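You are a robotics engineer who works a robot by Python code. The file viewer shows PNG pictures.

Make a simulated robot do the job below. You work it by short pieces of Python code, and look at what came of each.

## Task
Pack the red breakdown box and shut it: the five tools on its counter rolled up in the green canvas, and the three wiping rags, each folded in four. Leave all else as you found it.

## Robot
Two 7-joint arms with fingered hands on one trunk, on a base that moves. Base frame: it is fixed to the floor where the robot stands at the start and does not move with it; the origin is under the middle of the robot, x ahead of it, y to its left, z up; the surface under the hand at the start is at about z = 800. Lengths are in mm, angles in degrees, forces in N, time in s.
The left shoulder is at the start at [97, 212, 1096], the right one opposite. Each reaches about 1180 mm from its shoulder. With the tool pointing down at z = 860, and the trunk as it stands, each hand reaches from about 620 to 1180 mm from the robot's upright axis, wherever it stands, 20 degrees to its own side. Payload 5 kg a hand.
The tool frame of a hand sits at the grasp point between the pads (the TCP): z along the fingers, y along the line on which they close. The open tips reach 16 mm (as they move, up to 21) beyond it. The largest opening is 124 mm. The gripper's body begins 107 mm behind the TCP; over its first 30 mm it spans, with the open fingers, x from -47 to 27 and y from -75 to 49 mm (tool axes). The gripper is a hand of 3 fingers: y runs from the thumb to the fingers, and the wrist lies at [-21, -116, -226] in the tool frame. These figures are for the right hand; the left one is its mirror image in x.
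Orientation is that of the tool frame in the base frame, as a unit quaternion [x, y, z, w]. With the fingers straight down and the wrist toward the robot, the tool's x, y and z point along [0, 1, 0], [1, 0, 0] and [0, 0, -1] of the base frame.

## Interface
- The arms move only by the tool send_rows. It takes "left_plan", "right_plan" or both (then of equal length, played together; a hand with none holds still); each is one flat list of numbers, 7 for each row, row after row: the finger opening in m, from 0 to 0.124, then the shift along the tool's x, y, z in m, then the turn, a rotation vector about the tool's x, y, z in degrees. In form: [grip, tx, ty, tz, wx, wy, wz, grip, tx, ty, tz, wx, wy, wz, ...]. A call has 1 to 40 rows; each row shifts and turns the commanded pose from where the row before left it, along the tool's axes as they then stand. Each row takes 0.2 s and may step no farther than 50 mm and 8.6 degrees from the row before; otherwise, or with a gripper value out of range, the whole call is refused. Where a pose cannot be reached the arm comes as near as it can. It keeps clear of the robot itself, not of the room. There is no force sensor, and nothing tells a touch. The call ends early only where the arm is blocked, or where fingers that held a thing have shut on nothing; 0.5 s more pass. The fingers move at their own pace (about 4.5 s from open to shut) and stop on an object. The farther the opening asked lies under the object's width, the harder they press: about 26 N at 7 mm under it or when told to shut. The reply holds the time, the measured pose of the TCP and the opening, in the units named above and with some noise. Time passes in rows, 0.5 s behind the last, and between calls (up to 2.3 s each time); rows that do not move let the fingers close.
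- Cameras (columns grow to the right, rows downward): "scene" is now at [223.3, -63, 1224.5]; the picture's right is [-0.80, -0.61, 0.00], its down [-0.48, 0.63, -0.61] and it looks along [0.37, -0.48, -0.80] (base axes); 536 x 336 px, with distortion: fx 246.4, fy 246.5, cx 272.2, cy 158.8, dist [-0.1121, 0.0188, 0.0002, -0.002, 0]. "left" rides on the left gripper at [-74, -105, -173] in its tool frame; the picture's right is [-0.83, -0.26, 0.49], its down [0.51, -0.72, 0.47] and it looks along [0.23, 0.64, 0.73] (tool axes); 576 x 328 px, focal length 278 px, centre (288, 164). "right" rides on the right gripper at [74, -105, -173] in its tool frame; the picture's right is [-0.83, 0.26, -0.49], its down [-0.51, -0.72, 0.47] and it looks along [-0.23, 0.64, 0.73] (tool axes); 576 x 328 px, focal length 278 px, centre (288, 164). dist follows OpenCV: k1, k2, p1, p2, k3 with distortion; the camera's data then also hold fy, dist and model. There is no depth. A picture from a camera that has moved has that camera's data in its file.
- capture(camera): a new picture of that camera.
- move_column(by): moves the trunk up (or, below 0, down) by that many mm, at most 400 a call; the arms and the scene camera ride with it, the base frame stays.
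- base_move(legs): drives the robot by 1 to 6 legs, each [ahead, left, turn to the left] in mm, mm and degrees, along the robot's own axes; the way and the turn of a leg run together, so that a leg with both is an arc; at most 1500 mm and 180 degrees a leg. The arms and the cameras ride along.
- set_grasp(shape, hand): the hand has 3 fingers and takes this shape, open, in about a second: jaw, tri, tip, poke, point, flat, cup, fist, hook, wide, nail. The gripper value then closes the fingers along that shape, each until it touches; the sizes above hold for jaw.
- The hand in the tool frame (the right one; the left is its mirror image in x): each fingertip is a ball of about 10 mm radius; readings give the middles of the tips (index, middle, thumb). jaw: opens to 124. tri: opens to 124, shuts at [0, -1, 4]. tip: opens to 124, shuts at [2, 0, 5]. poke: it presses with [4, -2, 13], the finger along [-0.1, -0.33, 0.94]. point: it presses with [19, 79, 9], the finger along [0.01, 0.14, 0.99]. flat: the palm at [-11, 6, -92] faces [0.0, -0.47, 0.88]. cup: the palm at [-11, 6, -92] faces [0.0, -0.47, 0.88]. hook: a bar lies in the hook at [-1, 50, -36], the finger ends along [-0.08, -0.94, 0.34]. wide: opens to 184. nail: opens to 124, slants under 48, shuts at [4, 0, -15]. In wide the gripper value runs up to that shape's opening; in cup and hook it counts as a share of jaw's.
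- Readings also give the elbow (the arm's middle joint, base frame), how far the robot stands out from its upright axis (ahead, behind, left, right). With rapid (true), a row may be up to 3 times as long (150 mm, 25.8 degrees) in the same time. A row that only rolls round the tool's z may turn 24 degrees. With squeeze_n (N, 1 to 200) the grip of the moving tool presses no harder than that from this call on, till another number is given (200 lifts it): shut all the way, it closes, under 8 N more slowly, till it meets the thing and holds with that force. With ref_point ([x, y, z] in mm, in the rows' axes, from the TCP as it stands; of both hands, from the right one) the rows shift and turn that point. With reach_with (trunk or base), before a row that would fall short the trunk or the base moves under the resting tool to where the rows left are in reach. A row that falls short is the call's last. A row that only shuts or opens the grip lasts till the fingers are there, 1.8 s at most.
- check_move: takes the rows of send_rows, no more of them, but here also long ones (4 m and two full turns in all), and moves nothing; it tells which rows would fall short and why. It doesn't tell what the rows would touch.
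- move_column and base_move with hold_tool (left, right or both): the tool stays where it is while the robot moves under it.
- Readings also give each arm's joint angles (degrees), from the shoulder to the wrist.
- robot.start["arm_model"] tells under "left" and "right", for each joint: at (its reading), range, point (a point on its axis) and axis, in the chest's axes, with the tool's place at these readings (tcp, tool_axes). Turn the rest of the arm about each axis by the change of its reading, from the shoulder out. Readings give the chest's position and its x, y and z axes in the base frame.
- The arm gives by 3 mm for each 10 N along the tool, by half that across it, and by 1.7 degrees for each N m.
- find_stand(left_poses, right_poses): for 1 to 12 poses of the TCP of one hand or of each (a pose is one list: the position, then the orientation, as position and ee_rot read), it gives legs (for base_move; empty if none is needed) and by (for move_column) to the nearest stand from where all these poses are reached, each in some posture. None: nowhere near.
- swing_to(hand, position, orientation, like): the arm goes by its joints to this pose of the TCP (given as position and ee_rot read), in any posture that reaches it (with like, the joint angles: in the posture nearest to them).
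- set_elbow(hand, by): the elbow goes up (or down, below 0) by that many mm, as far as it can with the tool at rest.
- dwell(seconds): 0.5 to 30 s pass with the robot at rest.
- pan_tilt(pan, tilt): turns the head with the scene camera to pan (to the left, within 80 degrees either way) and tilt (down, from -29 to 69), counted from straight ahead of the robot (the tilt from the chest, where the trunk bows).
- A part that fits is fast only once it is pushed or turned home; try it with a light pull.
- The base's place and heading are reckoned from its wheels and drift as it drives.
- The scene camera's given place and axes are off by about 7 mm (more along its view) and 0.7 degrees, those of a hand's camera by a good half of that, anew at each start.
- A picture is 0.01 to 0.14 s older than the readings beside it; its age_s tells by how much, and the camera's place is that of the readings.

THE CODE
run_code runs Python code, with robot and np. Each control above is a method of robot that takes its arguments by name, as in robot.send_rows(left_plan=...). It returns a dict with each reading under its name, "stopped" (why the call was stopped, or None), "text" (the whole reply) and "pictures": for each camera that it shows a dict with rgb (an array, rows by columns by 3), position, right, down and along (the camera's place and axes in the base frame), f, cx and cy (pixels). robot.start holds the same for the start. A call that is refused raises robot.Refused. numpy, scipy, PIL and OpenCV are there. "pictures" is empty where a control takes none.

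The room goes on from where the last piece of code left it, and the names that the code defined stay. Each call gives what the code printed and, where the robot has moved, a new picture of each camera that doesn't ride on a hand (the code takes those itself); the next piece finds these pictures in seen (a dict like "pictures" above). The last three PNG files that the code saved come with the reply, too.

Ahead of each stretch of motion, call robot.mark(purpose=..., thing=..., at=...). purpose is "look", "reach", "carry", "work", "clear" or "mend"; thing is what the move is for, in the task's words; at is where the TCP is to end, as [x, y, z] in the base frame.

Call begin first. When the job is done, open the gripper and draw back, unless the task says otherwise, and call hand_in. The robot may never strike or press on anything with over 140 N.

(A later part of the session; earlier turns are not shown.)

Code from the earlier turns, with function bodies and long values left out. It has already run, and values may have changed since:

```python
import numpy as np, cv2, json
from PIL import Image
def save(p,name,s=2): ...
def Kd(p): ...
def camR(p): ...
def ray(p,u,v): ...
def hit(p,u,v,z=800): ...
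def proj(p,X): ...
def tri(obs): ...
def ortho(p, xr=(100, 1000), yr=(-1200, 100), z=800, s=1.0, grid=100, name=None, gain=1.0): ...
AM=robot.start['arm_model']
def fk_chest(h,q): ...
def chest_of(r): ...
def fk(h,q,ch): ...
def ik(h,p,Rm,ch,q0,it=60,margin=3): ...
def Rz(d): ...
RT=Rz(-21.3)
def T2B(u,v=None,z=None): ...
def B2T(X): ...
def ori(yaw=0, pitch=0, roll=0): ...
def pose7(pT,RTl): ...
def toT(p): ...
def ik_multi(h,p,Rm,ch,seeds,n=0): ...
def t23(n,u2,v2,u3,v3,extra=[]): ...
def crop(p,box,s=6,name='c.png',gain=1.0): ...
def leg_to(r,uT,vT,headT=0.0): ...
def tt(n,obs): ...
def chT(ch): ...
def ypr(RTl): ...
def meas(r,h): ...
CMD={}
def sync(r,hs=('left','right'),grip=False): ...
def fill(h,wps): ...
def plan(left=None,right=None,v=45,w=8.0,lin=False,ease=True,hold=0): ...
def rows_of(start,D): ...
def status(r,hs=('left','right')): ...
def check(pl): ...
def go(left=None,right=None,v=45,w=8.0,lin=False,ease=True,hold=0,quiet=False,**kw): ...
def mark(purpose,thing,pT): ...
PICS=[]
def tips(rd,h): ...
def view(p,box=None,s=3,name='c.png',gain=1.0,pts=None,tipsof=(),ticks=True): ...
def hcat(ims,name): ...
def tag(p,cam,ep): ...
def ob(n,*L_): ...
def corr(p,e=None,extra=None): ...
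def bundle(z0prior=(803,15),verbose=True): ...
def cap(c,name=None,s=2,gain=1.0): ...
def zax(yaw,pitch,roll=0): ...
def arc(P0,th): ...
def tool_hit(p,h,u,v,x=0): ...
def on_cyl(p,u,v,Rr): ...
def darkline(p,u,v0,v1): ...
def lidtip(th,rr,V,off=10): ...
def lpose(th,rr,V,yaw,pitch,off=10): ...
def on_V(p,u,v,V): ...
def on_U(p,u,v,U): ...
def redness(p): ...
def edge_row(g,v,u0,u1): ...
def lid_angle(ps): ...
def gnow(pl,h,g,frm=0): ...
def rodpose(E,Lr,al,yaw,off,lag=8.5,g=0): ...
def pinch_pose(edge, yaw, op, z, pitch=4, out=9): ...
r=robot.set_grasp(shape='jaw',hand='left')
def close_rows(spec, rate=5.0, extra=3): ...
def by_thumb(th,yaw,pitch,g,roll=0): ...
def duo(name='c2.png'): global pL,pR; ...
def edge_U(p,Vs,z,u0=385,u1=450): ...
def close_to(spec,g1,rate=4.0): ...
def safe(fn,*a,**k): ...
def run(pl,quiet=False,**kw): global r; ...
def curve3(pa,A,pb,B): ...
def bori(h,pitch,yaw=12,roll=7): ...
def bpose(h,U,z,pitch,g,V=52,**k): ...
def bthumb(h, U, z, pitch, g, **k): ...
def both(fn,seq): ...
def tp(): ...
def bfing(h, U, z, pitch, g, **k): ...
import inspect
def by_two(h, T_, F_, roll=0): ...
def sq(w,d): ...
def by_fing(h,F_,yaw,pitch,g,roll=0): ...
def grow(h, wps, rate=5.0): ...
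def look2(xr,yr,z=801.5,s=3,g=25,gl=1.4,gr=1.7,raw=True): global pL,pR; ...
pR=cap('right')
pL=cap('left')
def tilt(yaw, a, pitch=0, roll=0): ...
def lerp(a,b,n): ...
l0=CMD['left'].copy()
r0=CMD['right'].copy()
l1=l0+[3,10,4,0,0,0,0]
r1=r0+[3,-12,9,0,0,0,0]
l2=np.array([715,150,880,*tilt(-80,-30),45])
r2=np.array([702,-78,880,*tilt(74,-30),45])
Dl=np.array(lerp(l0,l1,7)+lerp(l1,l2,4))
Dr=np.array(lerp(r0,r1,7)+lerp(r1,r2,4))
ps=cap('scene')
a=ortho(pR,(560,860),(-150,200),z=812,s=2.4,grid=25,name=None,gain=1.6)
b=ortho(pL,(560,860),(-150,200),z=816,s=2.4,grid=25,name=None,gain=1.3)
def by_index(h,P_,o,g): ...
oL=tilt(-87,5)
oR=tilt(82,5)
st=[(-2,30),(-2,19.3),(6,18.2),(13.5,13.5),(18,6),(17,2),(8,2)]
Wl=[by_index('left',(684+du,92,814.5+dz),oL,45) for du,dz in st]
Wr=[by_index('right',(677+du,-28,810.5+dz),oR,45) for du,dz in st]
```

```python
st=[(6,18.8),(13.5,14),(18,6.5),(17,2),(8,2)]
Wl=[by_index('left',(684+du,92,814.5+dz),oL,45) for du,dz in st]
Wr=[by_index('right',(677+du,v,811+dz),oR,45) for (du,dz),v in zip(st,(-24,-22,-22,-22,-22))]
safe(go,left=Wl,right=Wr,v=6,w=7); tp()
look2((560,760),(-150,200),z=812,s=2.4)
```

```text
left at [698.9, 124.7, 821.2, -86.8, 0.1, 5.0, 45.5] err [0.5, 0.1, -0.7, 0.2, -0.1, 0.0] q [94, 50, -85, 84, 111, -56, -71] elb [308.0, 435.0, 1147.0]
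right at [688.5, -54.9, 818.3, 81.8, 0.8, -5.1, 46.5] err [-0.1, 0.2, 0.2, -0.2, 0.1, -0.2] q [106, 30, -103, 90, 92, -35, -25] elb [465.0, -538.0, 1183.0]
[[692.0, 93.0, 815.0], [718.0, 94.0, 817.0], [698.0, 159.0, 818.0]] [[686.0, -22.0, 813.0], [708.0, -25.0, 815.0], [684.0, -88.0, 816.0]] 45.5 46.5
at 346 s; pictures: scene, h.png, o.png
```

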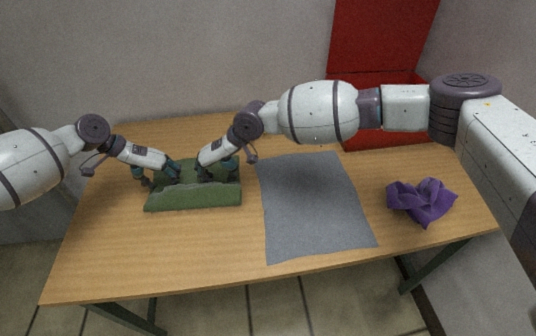

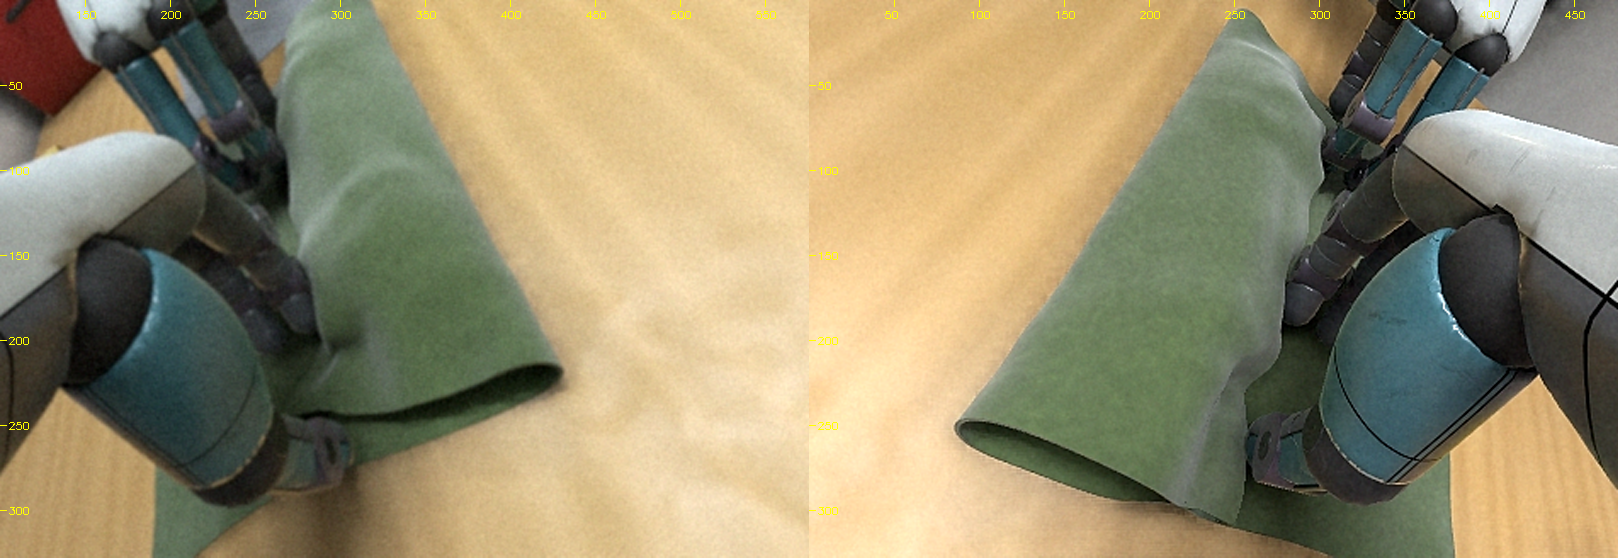

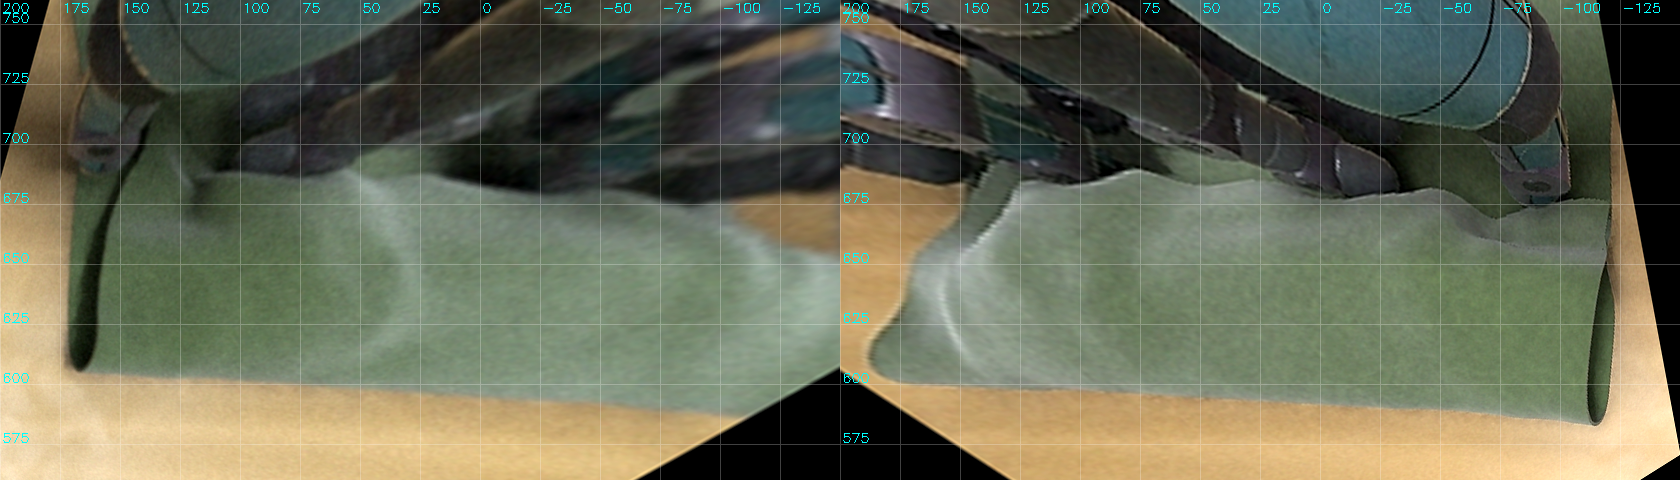

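```python
Wl=[[708,126,832,*tilt(-88,3),50],[760,126,850,-96,1,0,60],by_thumb((795,161,832),-99,1.2,64)]
Wr=[[698,-57,828,*tilt(83,3),50],[750,-68,846,89,1,0,60],by_thumb((785,-110,828),93,1.2,64)]
pl=plan(left=Wl,right=Wr,v=[10,22,22],w=6)
c=check(pl)
mark('reach','green canvas',Wr[-1][:3])
if 'every row' in c['text']: safe(run,pl)
tp(); look2((560,860),(-150,200),z=801.5,s=2.4)
```

```text
check(7 rows): every row is in reach
left fingertips at the last pose, as now bent (base frame): [[754.0, -198.0, 832.0], [776.0, -210.0, 832.0], [795.0, -145.0, 832.0]]
right fingertips at the last pose, as now bent (base frame): [[707.0, -315.0, 828.0], [728.0, -322.0, 828.0], [694.0, -379.0, 829.0]]
left at [787.8, 119.3, 836.8, -99.0, 1.1, -0.3, 63.4] err [-0.7, -0.8, 0.1, 0.0, -0.1, -0.3] q [99, 33, -84, 52, 120, -77, -90] elb [404.0, 326.0, 1146.0]
right at [781.7, -68.4, 833.2, 93.1, 1.4, -0.1, 62.4] err [-1.2, 0.2, 0.5, 0.1, 0.2, -0.1] q [101, 22, -91, 64, 115, -55, -61] elb [481.0, -471.0, 1150.0]
[[773.0, 79.0, 833.0], [797.0, 75.0, 832.0], [795.0, 162.0, 832.0]] [[771.0, -28.0, 830.0], [795.0, -26.0, 829.0], [784.0, -110.0, 829.0]] 63.4 62.4
at 348 s; pictures: scene, h.png, o.png
```

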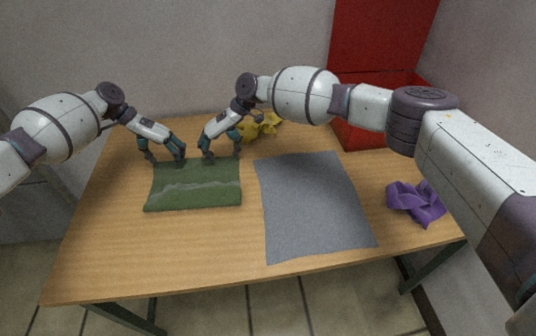

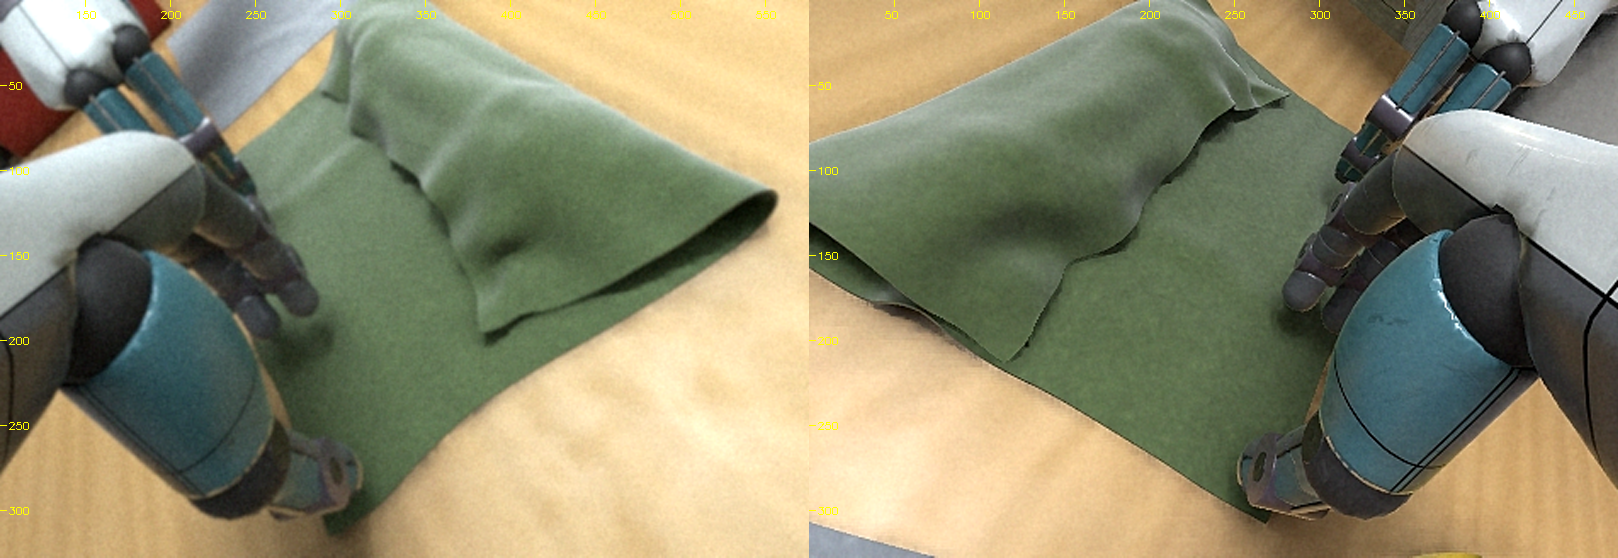

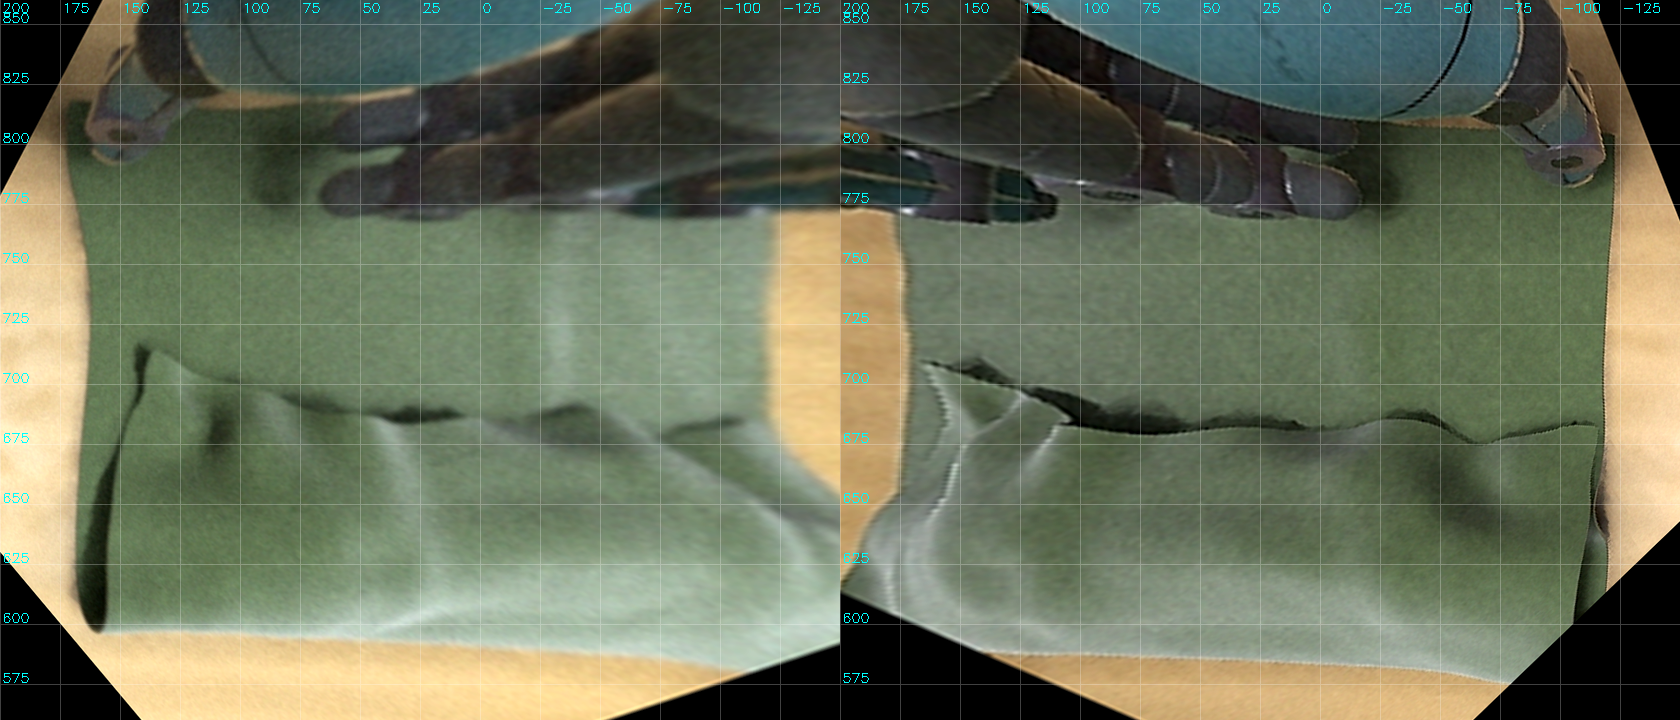

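```python
Wl=[by_thumb((799,160,820),-99,1.2,64),by_thumb((799,160,810.5),-99,1.2,64)]
Wr=[by_thumb((787,-111,816),93,1.2,64),by_thumb((787,-111,806),93,1.2,64)]
safe(go,left=Wl,right=Wr,v=[10,5],w=4,lin=True,squeeze_n=25)
tp()
```

```text
left at [792.0, 119.2, 817.6, -99.0, 0.9, -0.1, 63.7] err [-0.5, 0.1, 2.4, 0.0, -0.3, -0.1] q [98, 31, -83, 49, 119, -77, -92] elb [408.0, 314.0, 1136.0]
right at [784.3, -69.1, 814.8, 92.9, 0.8, -0.1, 63.4] err [-0.5, 0.5, 4.1, -0.1, -0.4, -0.1] q [100, 21, -91, 61, 114, -56, -63] elb [481.0, -463.0, 1139.0]
[[777.0, 79.0, 813.0], [801.0, 75.0, 813.0], [799.0, 162.0, 813.0]] [[774.0, -28.0, 811.0], [798.0, -26.0, 811.0], [788.0, -111.0, 810.0]] 63.7 63.4
at 350 s; pictures: scene
```

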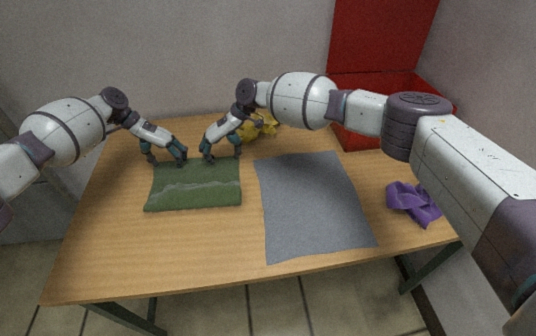

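```python
CMD['left'][2]+=0
pl=close_to({'left':(0.9,-2.3,0.5),'right':(0.9,-0.7,0.5)},34,rate=4.6)
pl['left'][:,2]=np.minimum(pl['left'][:,2],CMD['left'][2]-1.3)
safe(run,pl,squeeze_n=25)
tp()
def zoom2(g=2.0):
    global pL,pR
    pL=cap('left');pR=cap('right')
    Image.fromarray(np.hstack([view(pL,(200,100,400,328),3.2,None,g*0.85),view(pR,(176,100,376,328),3.2,None,g)])).save('h.png')
zoom2()
```

```text
left at [789.7, 104.9, 817.3, -99.0, 1.5, 0.1, 34.6] err [-0.7, -0.8, 4.4, 0.0, -0.2, 0.1] q [97, 31, -83, 50, 119, -76, -91] elb [407.0, 311.0, 1134.0]
right at [782.3, -56.1, 815.1, 93.0, 1.2, -0.2, 33.0] err [-1.8, 0.1, 5.1, -0.0, -0.5, -0.2] q [100, 20, -91, 61, 115, -55, -62] elb [483.0, -455.0, 1140.0]
[[777.0, 81.0, 812.0], [802.0, 76.0, 814.0], [794.0, 131.0, 814.0]] [[773.0, -28.0, 810.0], [796.0, -29.0, 810.0], [784.0, -84.0, 810.0]] 34.6 33.0
at 351 s; pictures: scene, h.png
```

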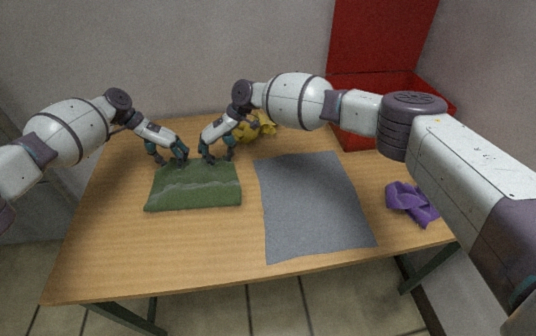

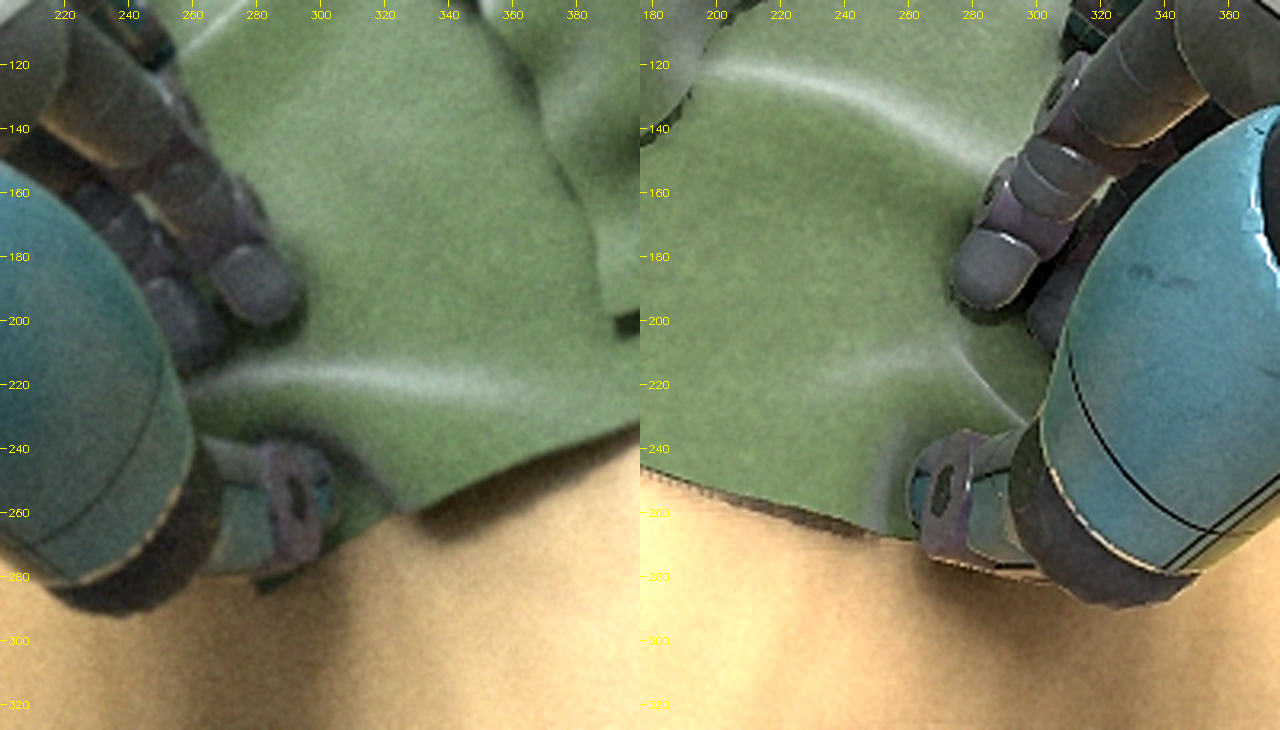

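```python
pl=close_to({'left':(0.35,-1.2,0),'right':(0.35,-1.2,0)},0,rate=4.6)
for h in pl: pl[h]=np.vstack([pl[h],pl[h][-1:]])
safe(run,pl,squeeze_n=25); tp()
mark('work','green canvas',[580,-50,825])
l0=CMD['left'];r0=CMD['right']
safe(go,left=[[l0[0]-3,l0[1]+3,840]],right=[[r0[0]-3,r0[1]-3,837]],v=11)
tp(); zoom2()
```

```text
left at [789.0, 100.2, 816.1, -99.0, 1.9, 0.0, 5.6] err [-0.5, 0.4, 4.4, 0.0, 0.2, 0.0] q [97, 31, -82, 51, 119, -76, -91] elb [408.0, 312.0, 1132.0]
right at [783.0, -51.4, 813.5, 92.9, 1.6, -0.1, 5.0] err [-0.9, -1.2, 4.7, -0.1, -0.1, -0.1] q [100, 20, -91, 60, 115, -55, -63] elb [483.0, -451.0, 1138.0]
[[778.0, 92.0, 812.0], [802.0, 89.0, 813.0], [789.0, 108.0, 815.0]] [[772.0, -44.0, 810.0], [797.0, -43.0, 811.0], [782.0, -59.0, 813.0]] 5.6 5.0
left at [786.2, 102.7, 839.9, -99.0, 1.8, 0.0, 4.3] err [-0.3, -0.2, -0.1, 0.0, 0.1, 0.0] q [99, 33, -84, 54, 120, -76, -89] elb [404.0, 325.0, 1146.0]
right at [780.4, -53.8, 836.7, 93.0, 1.4, -0.1, 1.3] err [-0.5, -0.6, -0.3, -0.0, -0.3, -0.1] q [101, 21, -91, 64, 114, -55, -60] elb [484.0, -462.0, 1150.0]
[[776.0, 94.0, 836.0], [800.0, 92.0, 837.0], [787.0, 109.0, 837.0]] [[771.0, -44.0, 832.0], [797.0, -46.0, 834.0], [781.0, -61.0, 835.0]] 4.3 1.3
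at 357 s; pictures: scene, h.png
```

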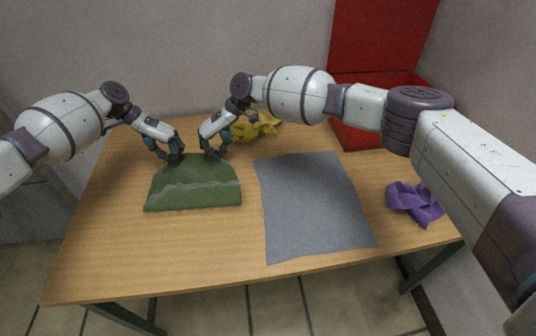

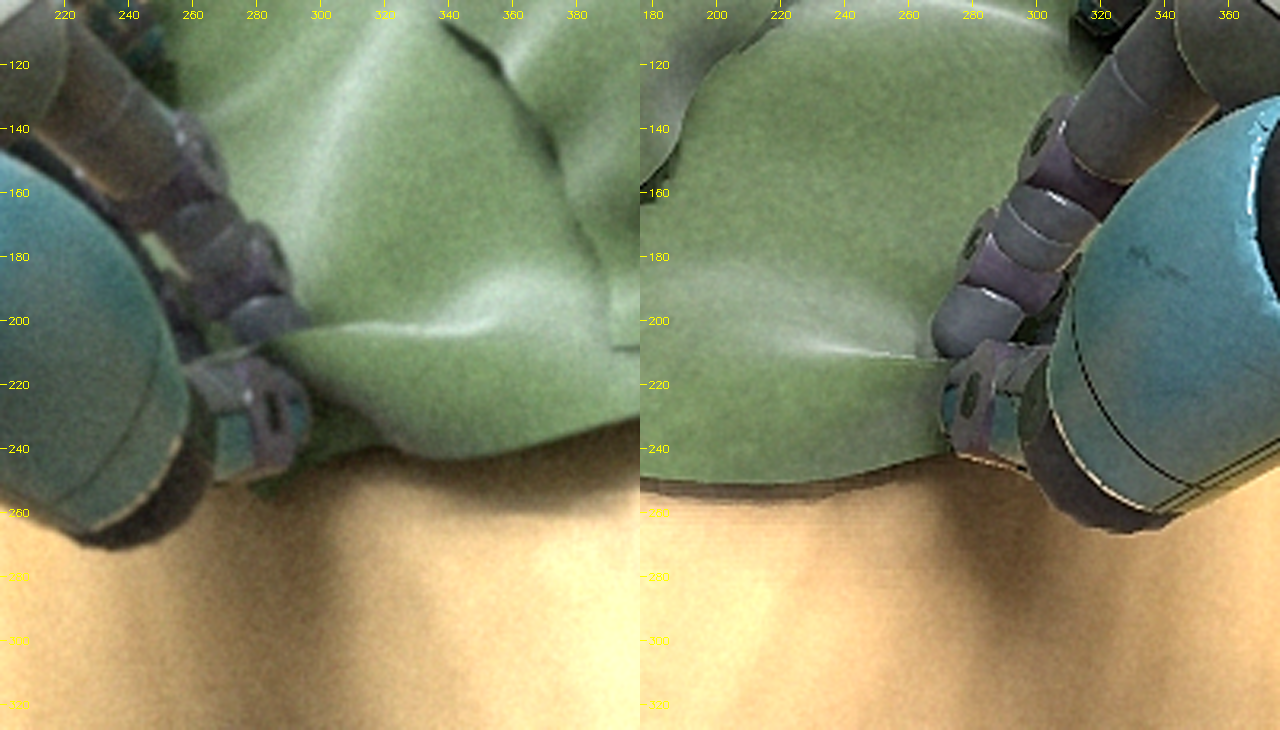

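```python
path=[(755,872,6),(712,892,14),(660,890,22),(618,868,30),(590,843,35)]
Wl=[[u+9,v,z+3,*tilt(-98+i,a),0] for i,((u,z,a),v) in enumerate(zip(path,(106,108,110,112,113)))]
Wr=[[u,v,z,*tilt(92-i,a),0] for i,((u,z,a),v) in enumerate(zip(path,(-56,-56,-55,-53,-52)))]
pl=plan(left=Wl,right=Wr,v=22,w=6)
c=check(pl)
if 'every row' in c['text']:
    safe(go,left=Wl[:4],right=Wr[:4],v=22,w=6)
    tp(); look2(None,None)
    ps=cap('scene'); view(ps,(110,140,290,230),7,'s.png',1.4)
```

```text
check(12 rows): every row is in reach
left fingertips at the last pose, as now bent (base frame): [[591.0, -119.0, 837.0], [609.0, -126.0, 852.0], [602.0, -106.0, 845.0]]
right fingertips at the last pose, as now bent (base frame): [[531.0, -252.0, 835.0], [547.0, -262.0, 850.0], [529.0, -270.0, 841.0]]
left at [626.8, 110.7, 871.8, -95.7, -2.7, 29.9, 4.0] err [-0.2, -1.3, 0.8, 0.0, 0.2, -0.0] q [94, 65, -86, 111, 93, -37, -70] elb [210.0, 504.0, 1178.0]
right at [616.9, -52.7, 868.2, 88.9, 0.6, -29.8, 1.3] err [-1.1, 0.3, 0.2, 0.1, 0.0, 0.2] q [104, 38, -102, 115, 42, -39, 2] elb [436.0, -591.0, 1179.0]
[[620.0, 101.0, 863.0], [642.0, 100.0, 876.0], [628.0, 117.0, 871.0]] [[612.0, -42.0, 860.0], [633.0, -45.0, 872.0], [618.0, -60.0, 867.0]] 4.0 1.3
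at 359 s; pictures: scene, h.png, s.png
```

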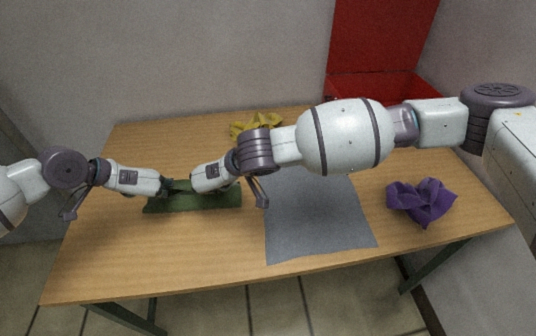

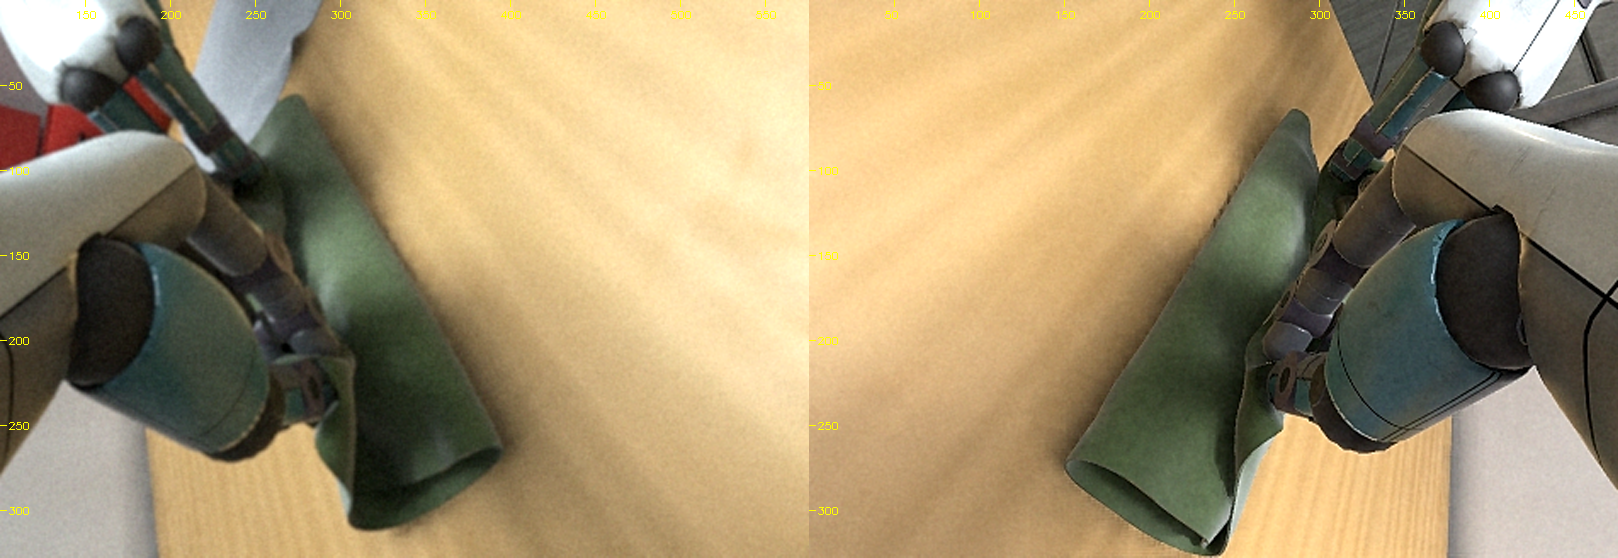

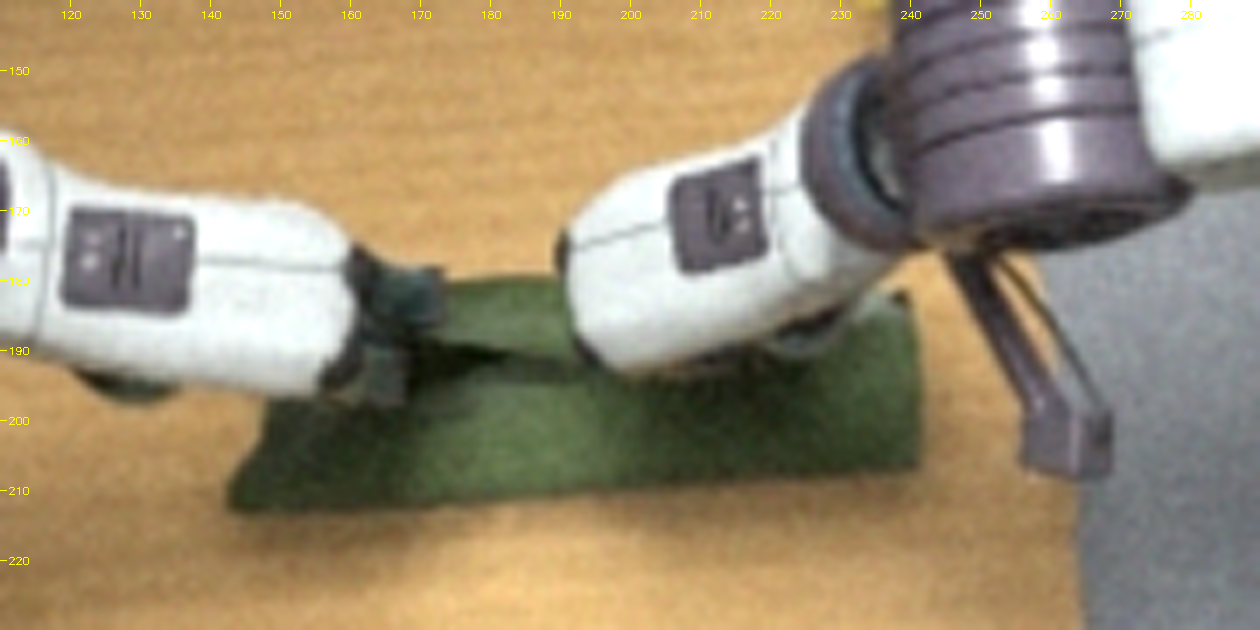

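```python
Wl2=[Wl[4],[584,113,835,*tilt(-94,36),0]]; Wr2=[Wr[4],[574,-52,832,*tilt(88,36),0]]
safe(go,left=Wl2,right=Wr2,v=14,w=6)
tp(); look2((520,720),(-150,200),z=808,s=2.4)
```

```text
left at [584.2, 112.0, 836.6, -95.2, -3.0, 36.1, 4.0] err [0.2, -1.0, 1.6, -0.3, -0.1, 0.2] q [88, 69, -88, 118, 79, -26, -65] elb [171.0, 519.0, 1171.0]
right at [572.9, -51.0, 832.7, 87.6, 1.5, -36.0, 1.3] err [-1.1, 1.0, 0.7, 0.1, 0.1, -0.0] q [94, 39, -99, 121, 22, -44, 10] elb [413.0, -599.0, 1118.0]
[[579.0, 103.0, 827.0], [599.0, 101.0, 842.0], [585.0, 119.0, 836.0]] [[569.0, -41.0, 824.0], [588.0, -44.0, 838.0], [574.0, -58.0, 831.0]] 4.0 1.3
at 361 s; pictures: scene, h.png, o.png
```

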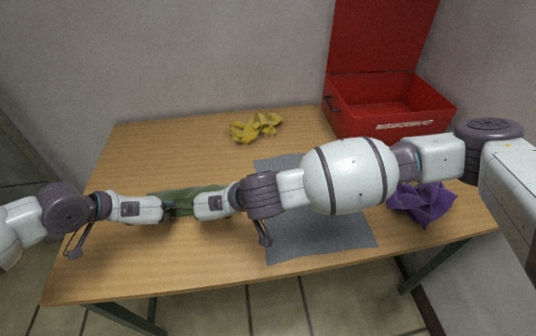

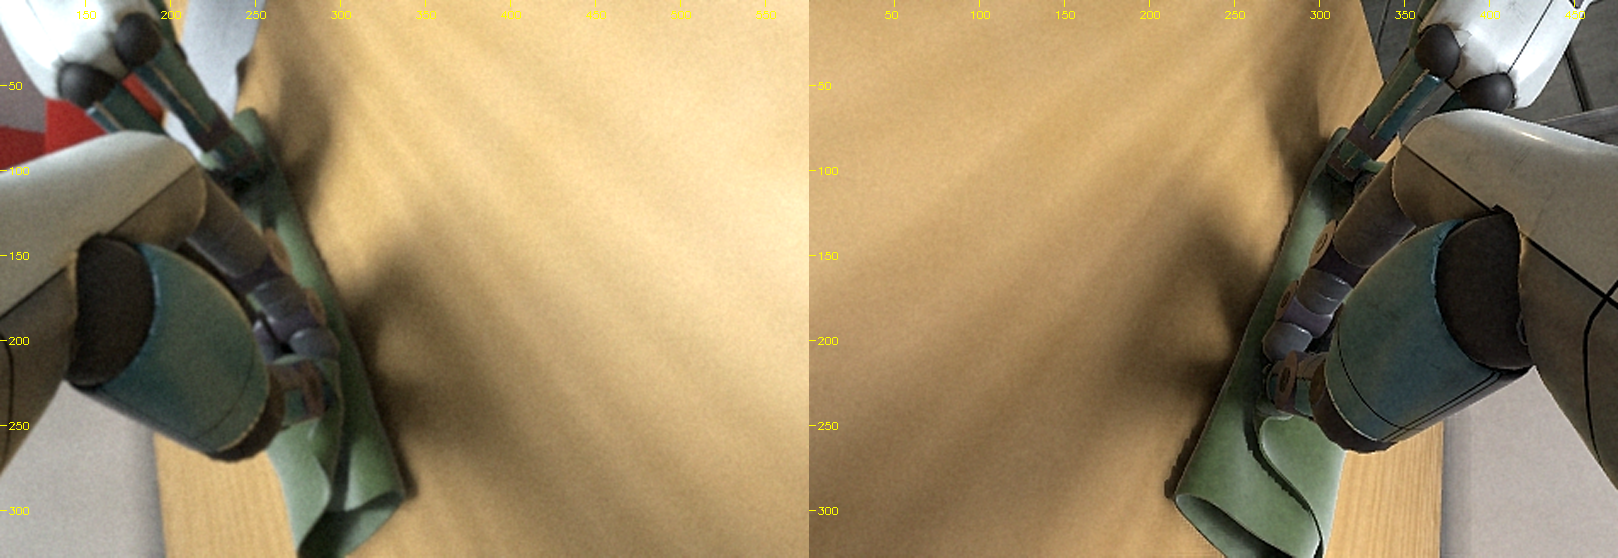

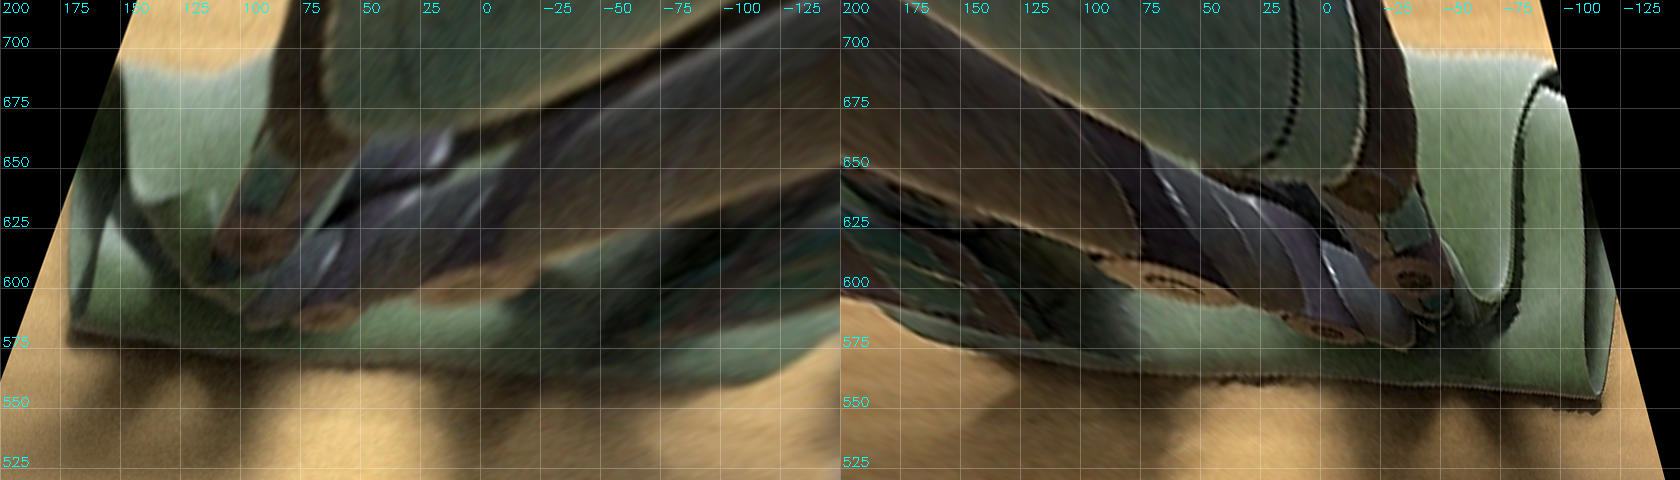

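```python
l0=CMD['left'].copy(); r0=CMD['right'].copy()
l1=l0+[-8,12,3,0,0,0,0]; r1=r0+[-8,-12,3,0,0,0,0]; l1[6]=r1[6]=40
l2=np.array([535,150,872,*tilt(-85,24),60]); r2=np.array([525,-88,870,*tilt(80,24),60])
l3=np.array([545,160,905,*tilt(-55,8),80]); r3=np.array([538,-95,903,*tilt(52,8),80])
Dl=np.array(lerp(l0,l1,6)+lerp(l1,l2,3)+lerp(l2,l3,5)); Dr=np.array(lerp(r0,r1,6)+lerp(r1,r2,3)+lerp(r2,r3,5))
Dl[:,6]=Dr[:,6]=80
mark('clear','green canvas',r3[:3])
safe(run,{'left':Dl,'right':Dr})
tp(); look2((500,720),(-150,200),z=812,s=2.4)
ps=cap('scene'); view(ps,(110,150,290,240),7,'s.png',1.4)
```

```text
left at [544.3, 159.9, 905.0, -54.7, 4.6, 6.5, 79.9] err [-0.7, -0.1, 0.0, 0.0, 0.0, -0.1] q [94, 76, -86, 122, 82, -37, -16] elb [127.0, 539.0, 1212.0]
right at [537.3, -95.8, 902.6, 51.8, 5.1, -6.2, 79.5] err [-0.7, -0.8, -0.4, 0.0, 0.2, 0.1] q [94, 44, -88, 128, 39, -59, 41] elb [390.0, -639.0, 1134.0]
[[566.0, 116.0, 903.0], [585.0, 128.0, 905.0], [516.0, 201.0, 899.0]] [[561.0, -53.0, 900.0], [581.0, -67.0, 904.0], [507.0, -136.0, 894.0]] 79.9 79.5
at 364 s; pictures: scene, h.png, o.png, s.png
```

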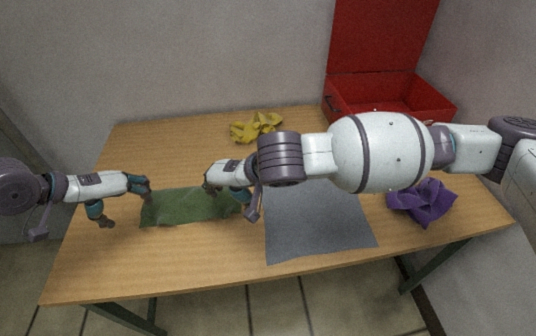

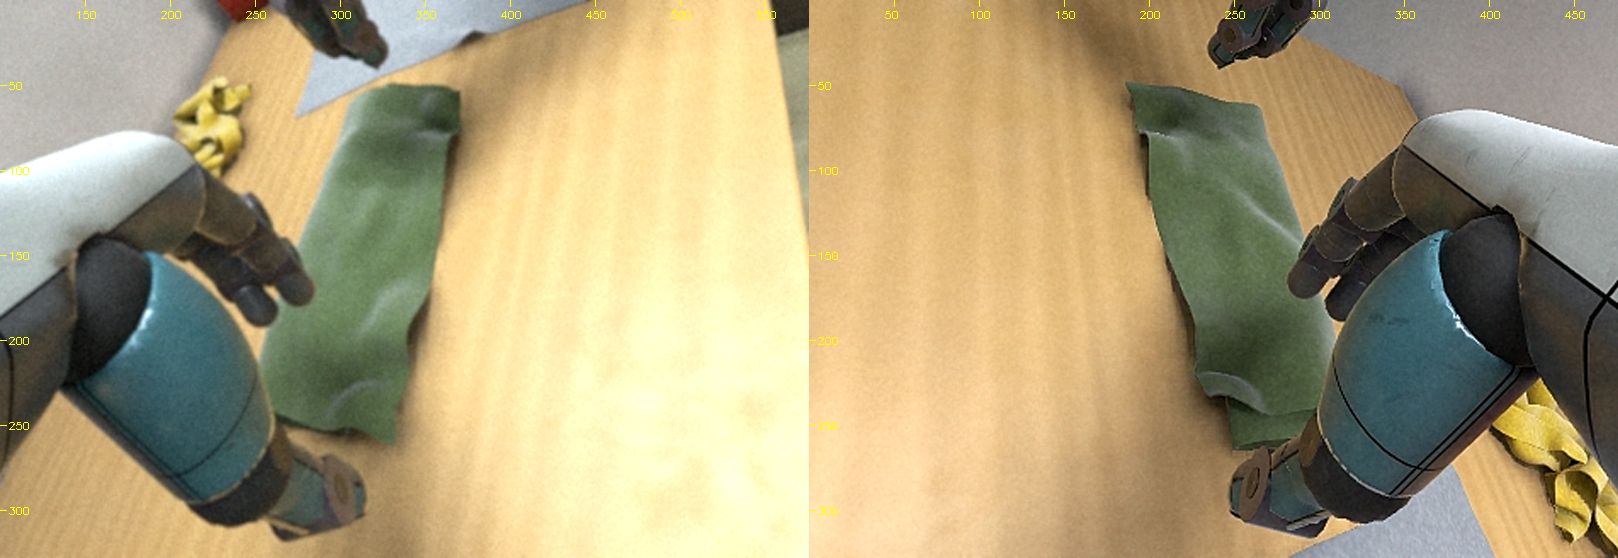

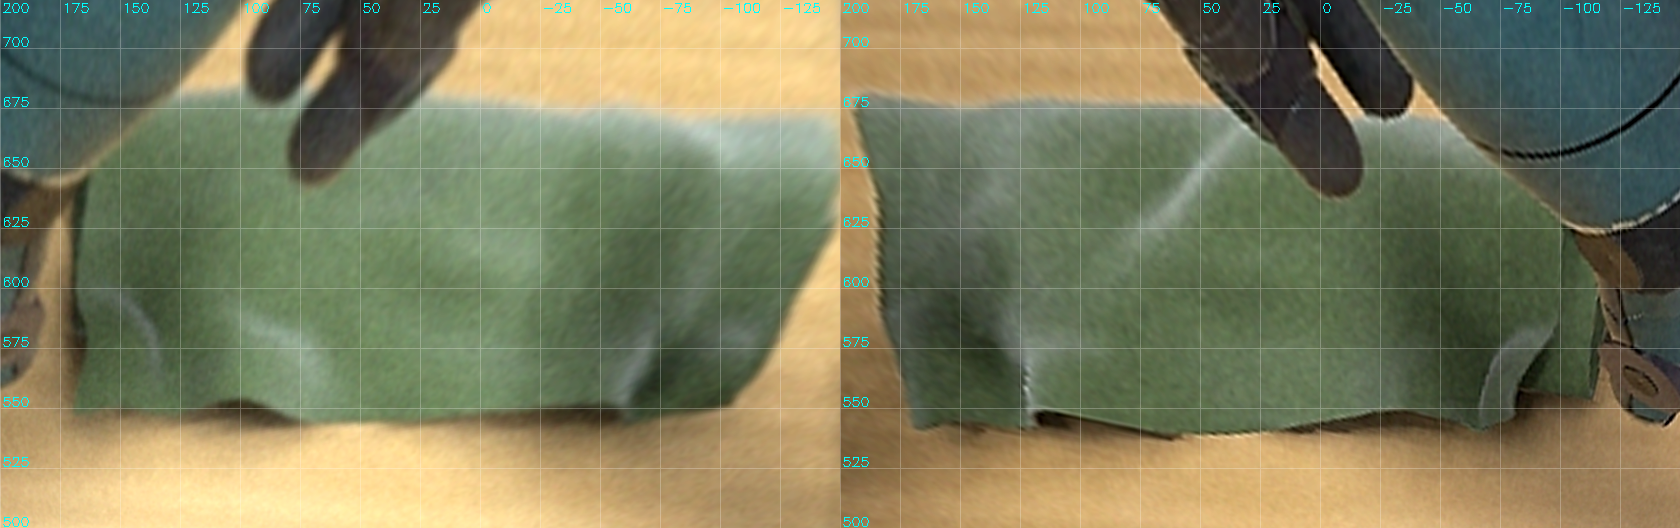

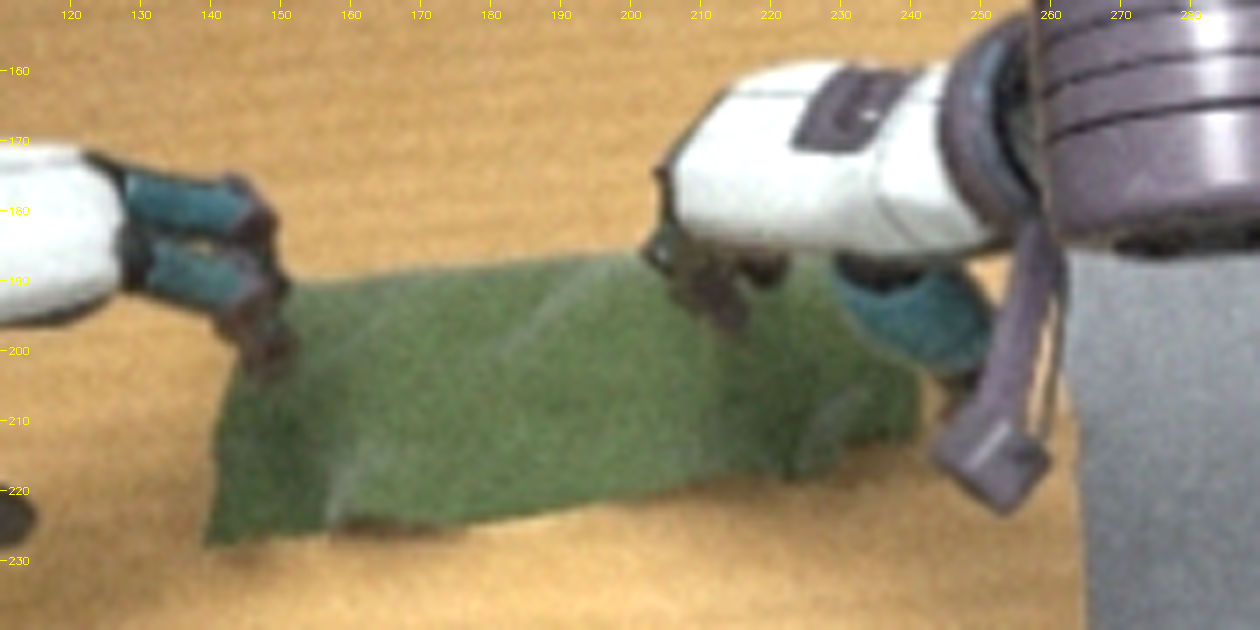

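```python
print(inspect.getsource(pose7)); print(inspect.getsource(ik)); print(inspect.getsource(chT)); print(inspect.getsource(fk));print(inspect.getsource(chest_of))
pf=corr(PICS[[i for i,p in enumerate(PICS) if p['cam']=='left' and 313<p['r']['t']<315][0]])
print('toes',hit(pf,472,140,20),hit(pf,522,183,20))
for U_,yw in ((935,0),(900,-10)):
    L=[pose7([U_+60*np.sin(np.radians(-yw)),-650,z,-12+yw,2,-6.6,80]) for z in (822,1020)]; R=[pose7([U_-60*np.sin(np.radians(-yw)),-770,z,12+yw,2,6.6,80]) for z in (818,1016)]
    res=robot.find_stand(left_poses=L,right_poses=R); print(res['text'])
```

```text
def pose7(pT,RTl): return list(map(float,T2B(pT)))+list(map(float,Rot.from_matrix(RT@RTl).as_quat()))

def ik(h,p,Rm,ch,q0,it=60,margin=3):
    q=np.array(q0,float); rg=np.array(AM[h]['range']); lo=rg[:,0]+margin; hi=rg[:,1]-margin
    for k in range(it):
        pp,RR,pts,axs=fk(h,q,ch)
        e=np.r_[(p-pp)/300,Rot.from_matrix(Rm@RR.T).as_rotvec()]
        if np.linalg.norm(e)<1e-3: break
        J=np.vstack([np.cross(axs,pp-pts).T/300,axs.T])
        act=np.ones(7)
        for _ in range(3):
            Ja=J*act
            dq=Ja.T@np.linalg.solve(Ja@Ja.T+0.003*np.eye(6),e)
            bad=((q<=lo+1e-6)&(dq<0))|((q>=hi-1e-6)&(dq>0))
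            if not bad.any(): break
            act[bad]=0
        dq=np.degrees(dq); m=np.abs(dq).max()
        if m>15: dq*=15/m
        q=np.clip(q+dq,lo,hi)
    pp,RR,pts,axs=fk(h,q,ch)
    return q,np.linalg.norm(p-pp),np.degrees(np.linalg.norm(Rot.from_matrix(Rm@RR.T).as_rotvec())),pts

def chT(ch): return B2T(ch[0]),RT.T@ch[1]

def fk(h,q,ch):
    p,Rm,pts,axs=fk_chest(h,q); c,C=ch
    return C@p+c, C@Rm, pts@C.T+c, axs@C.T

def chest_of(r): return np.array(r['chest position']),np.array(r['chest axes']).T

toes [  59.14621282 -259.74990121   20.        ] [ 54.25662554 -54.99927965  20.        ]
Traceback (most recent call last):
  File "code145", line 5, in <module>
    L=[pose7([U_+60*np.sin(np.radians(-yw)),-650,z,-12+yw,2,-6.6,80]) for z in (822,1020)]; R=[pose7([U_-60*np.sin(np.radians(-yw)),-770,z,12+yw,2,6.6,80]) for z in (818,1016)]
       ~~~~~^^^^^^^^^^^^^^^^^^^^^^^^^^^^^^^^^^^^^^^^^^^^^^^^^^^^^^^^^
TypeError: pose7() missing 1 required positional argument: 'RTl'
at 364 s; pictures: none, as the robot has not moved
```

```python
def P7(w): return pose7(np.array(w[:3],float),ori(*w[3:6]))
def baseT(r):
    x,y,h=r['robot x, y, heading']; return np.r_[B2T([x,y,0])[:2],h+21.3]
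print(baseT(r), np.array(AM['right']['range']).tolist(), np.array(AM['left']['range']).tolist())
for U_,yw in ((935,0),(900,-10)):
    L=[P7([U_+60*np.sin(np.radians(-yw)),-650,z,-12+yw,2,-6.6]) for z in (822,1020)]; R=[P7([U_-60*np.sin(np.radians(-yw)),-770,z,12+yw,2,6.6]) for z in (818,1016)]
    res=robot.find_stand(left_poses=L,right_poses=R); print(res['text'])
def chest_at(U_,V_,hd):
    # chest pose (base frame) for a base at U,V, heading (table frame), trunk as now
    b=baseT(r); c,C=chT(chest_of(r)); Rr=Rz(hd-b[2]); c2=Rr@(c-[b[0],b[1],0])+[U_,V_,0]
    return T2B(c2),RT@Rr@C
def reachq(h,w,st,q0=None):
    q0=q0 if q0 is not None else ([92,30,-92,100,30,-70,70] if h=='right' else [88,55,-82,100,45,-50,40])
    q,ep,er,pts=ik(h,T2B(np.array(w[:3],float)),RT@ori(*w[3:6]),chest_at(*st),q0)
    return q.round(0).astype(int).tolist(),round(ep),round(er),B2T(pts[3]).round(0).tolist()
for st in [(60,-400,-15),(120,-400,-15),(120,-450,-15),(150,-420,-20),(120,-380,-25)]:
    print(st)
    for z in (820,1020):
        print('  L',reachq('left',[935,-650,z,-12,2,-6.6],st),' R',reachq('right',[935,-770,z,12,2,6.6],st))
```

```text
[ -45.34561926 -139.71565701    2.7       ] [[-66.0, 170.0], [-23.0, 147.0], [-147.0, 147.0], [2.0, 144.0], [-164.0, 164.0], [-115.0, 115.0], [-172.0, 172.0]] [[-66.0, 170.0], [-23.0, 147.0], [-147.0, 147.0], [2.0, 144.0], [-164.0, 164.0], [-115.0, 115.0], [-172.0, 172.0]]
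legs: [[225.0, -225.0, 0.0]]
by: -100.0
legs: [[225.0, -225.0, 0.0]]
by: 0.0
(60, -400, -15)
  L ([90, 21, -77, 75, 35, -62, 66], 0, 0, [619.0, -187.0, 1074.0])  R ([100, 32, -91, 65, 84, -37, 8], 0, 0, [407.0, -943.0, 1148.0])
  L ([102, 23, -73, 82, 46, -75, 63], 0, 0, [649.0, -177.0, 1173.0])  R ([109, 36, -83, 72, 84, -52, 12], 0, 0, [399.0, -968.0, 1226.0])
(120, -400, -15)
  L ([88, 23, -77, 85, 31, -67, 72], 0, 0, [672.0, -163.0, 1061.0])  R ([100, 40, -93, 78, 76, -36, 18], 0, 0, [423.0, -987.0, 1158.0])
  L ([101, 25, -73, 92, 44, -80, 69], 0, 0, [705.0, -158.0, 1162.0])  R ([109, 43, -84, 85, 80, -52, 19], 0, 0, [413.0, -1007.0, 1227.0])
(120, -450, -15)
  L ([87, 29, -77, 90, 32, -66, 71], 0, 0, [665.0, -166.0, 1064.0])  R ([99, 37, -93, 81, 69, -37, 26], 0, 0, [436.0, -1024.0, 1151.0])
  L ([100, 31, -73, 97, 45, -79, 68], 0, 0, [697.0, -161.0, 1164.0])  R ([109, 41, -84, 88, 76, -54, 25], 0, 0, [430.0, -1044.0, 1225.0])
(150, -420, -20)
  L ([86, 33, -77, 95, 30, -70, 77], 0, 0, [711.0, -151.0, 1062.0])  R ([100, 35, -93, 81, 71, -37, 23], 0, 0, [429.0, -1008.0, 1151.0])
  L ([100, 35, -72, 102, 44, -83, 73], 0, 0, [745.0, -149.0, 1161.0])  R ([109, 38, -84, 88, 78, -53, 22], 0, 0, [422.0, -1028.0, 1224.0])
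(120, -380, -25)
  L ([86, 34, -76, 90, 31, -69, 77], 0, 0, [705.0, -153.0, 1070.0])  R ([100, 26, -92, 68, 82, -37, 8], 0, 0, [406.0, -942.0, 1144.0])
  L ([100, 36, -72, 97, 44, -81, 73], 0, 0, [735.0, -150.0, 1167.0])  R ([109, 29, -83, 76, 84, -53, 12], 0, 0, [399.0, -966.0, 1223.0])
at 364 s; pictures: scene
```

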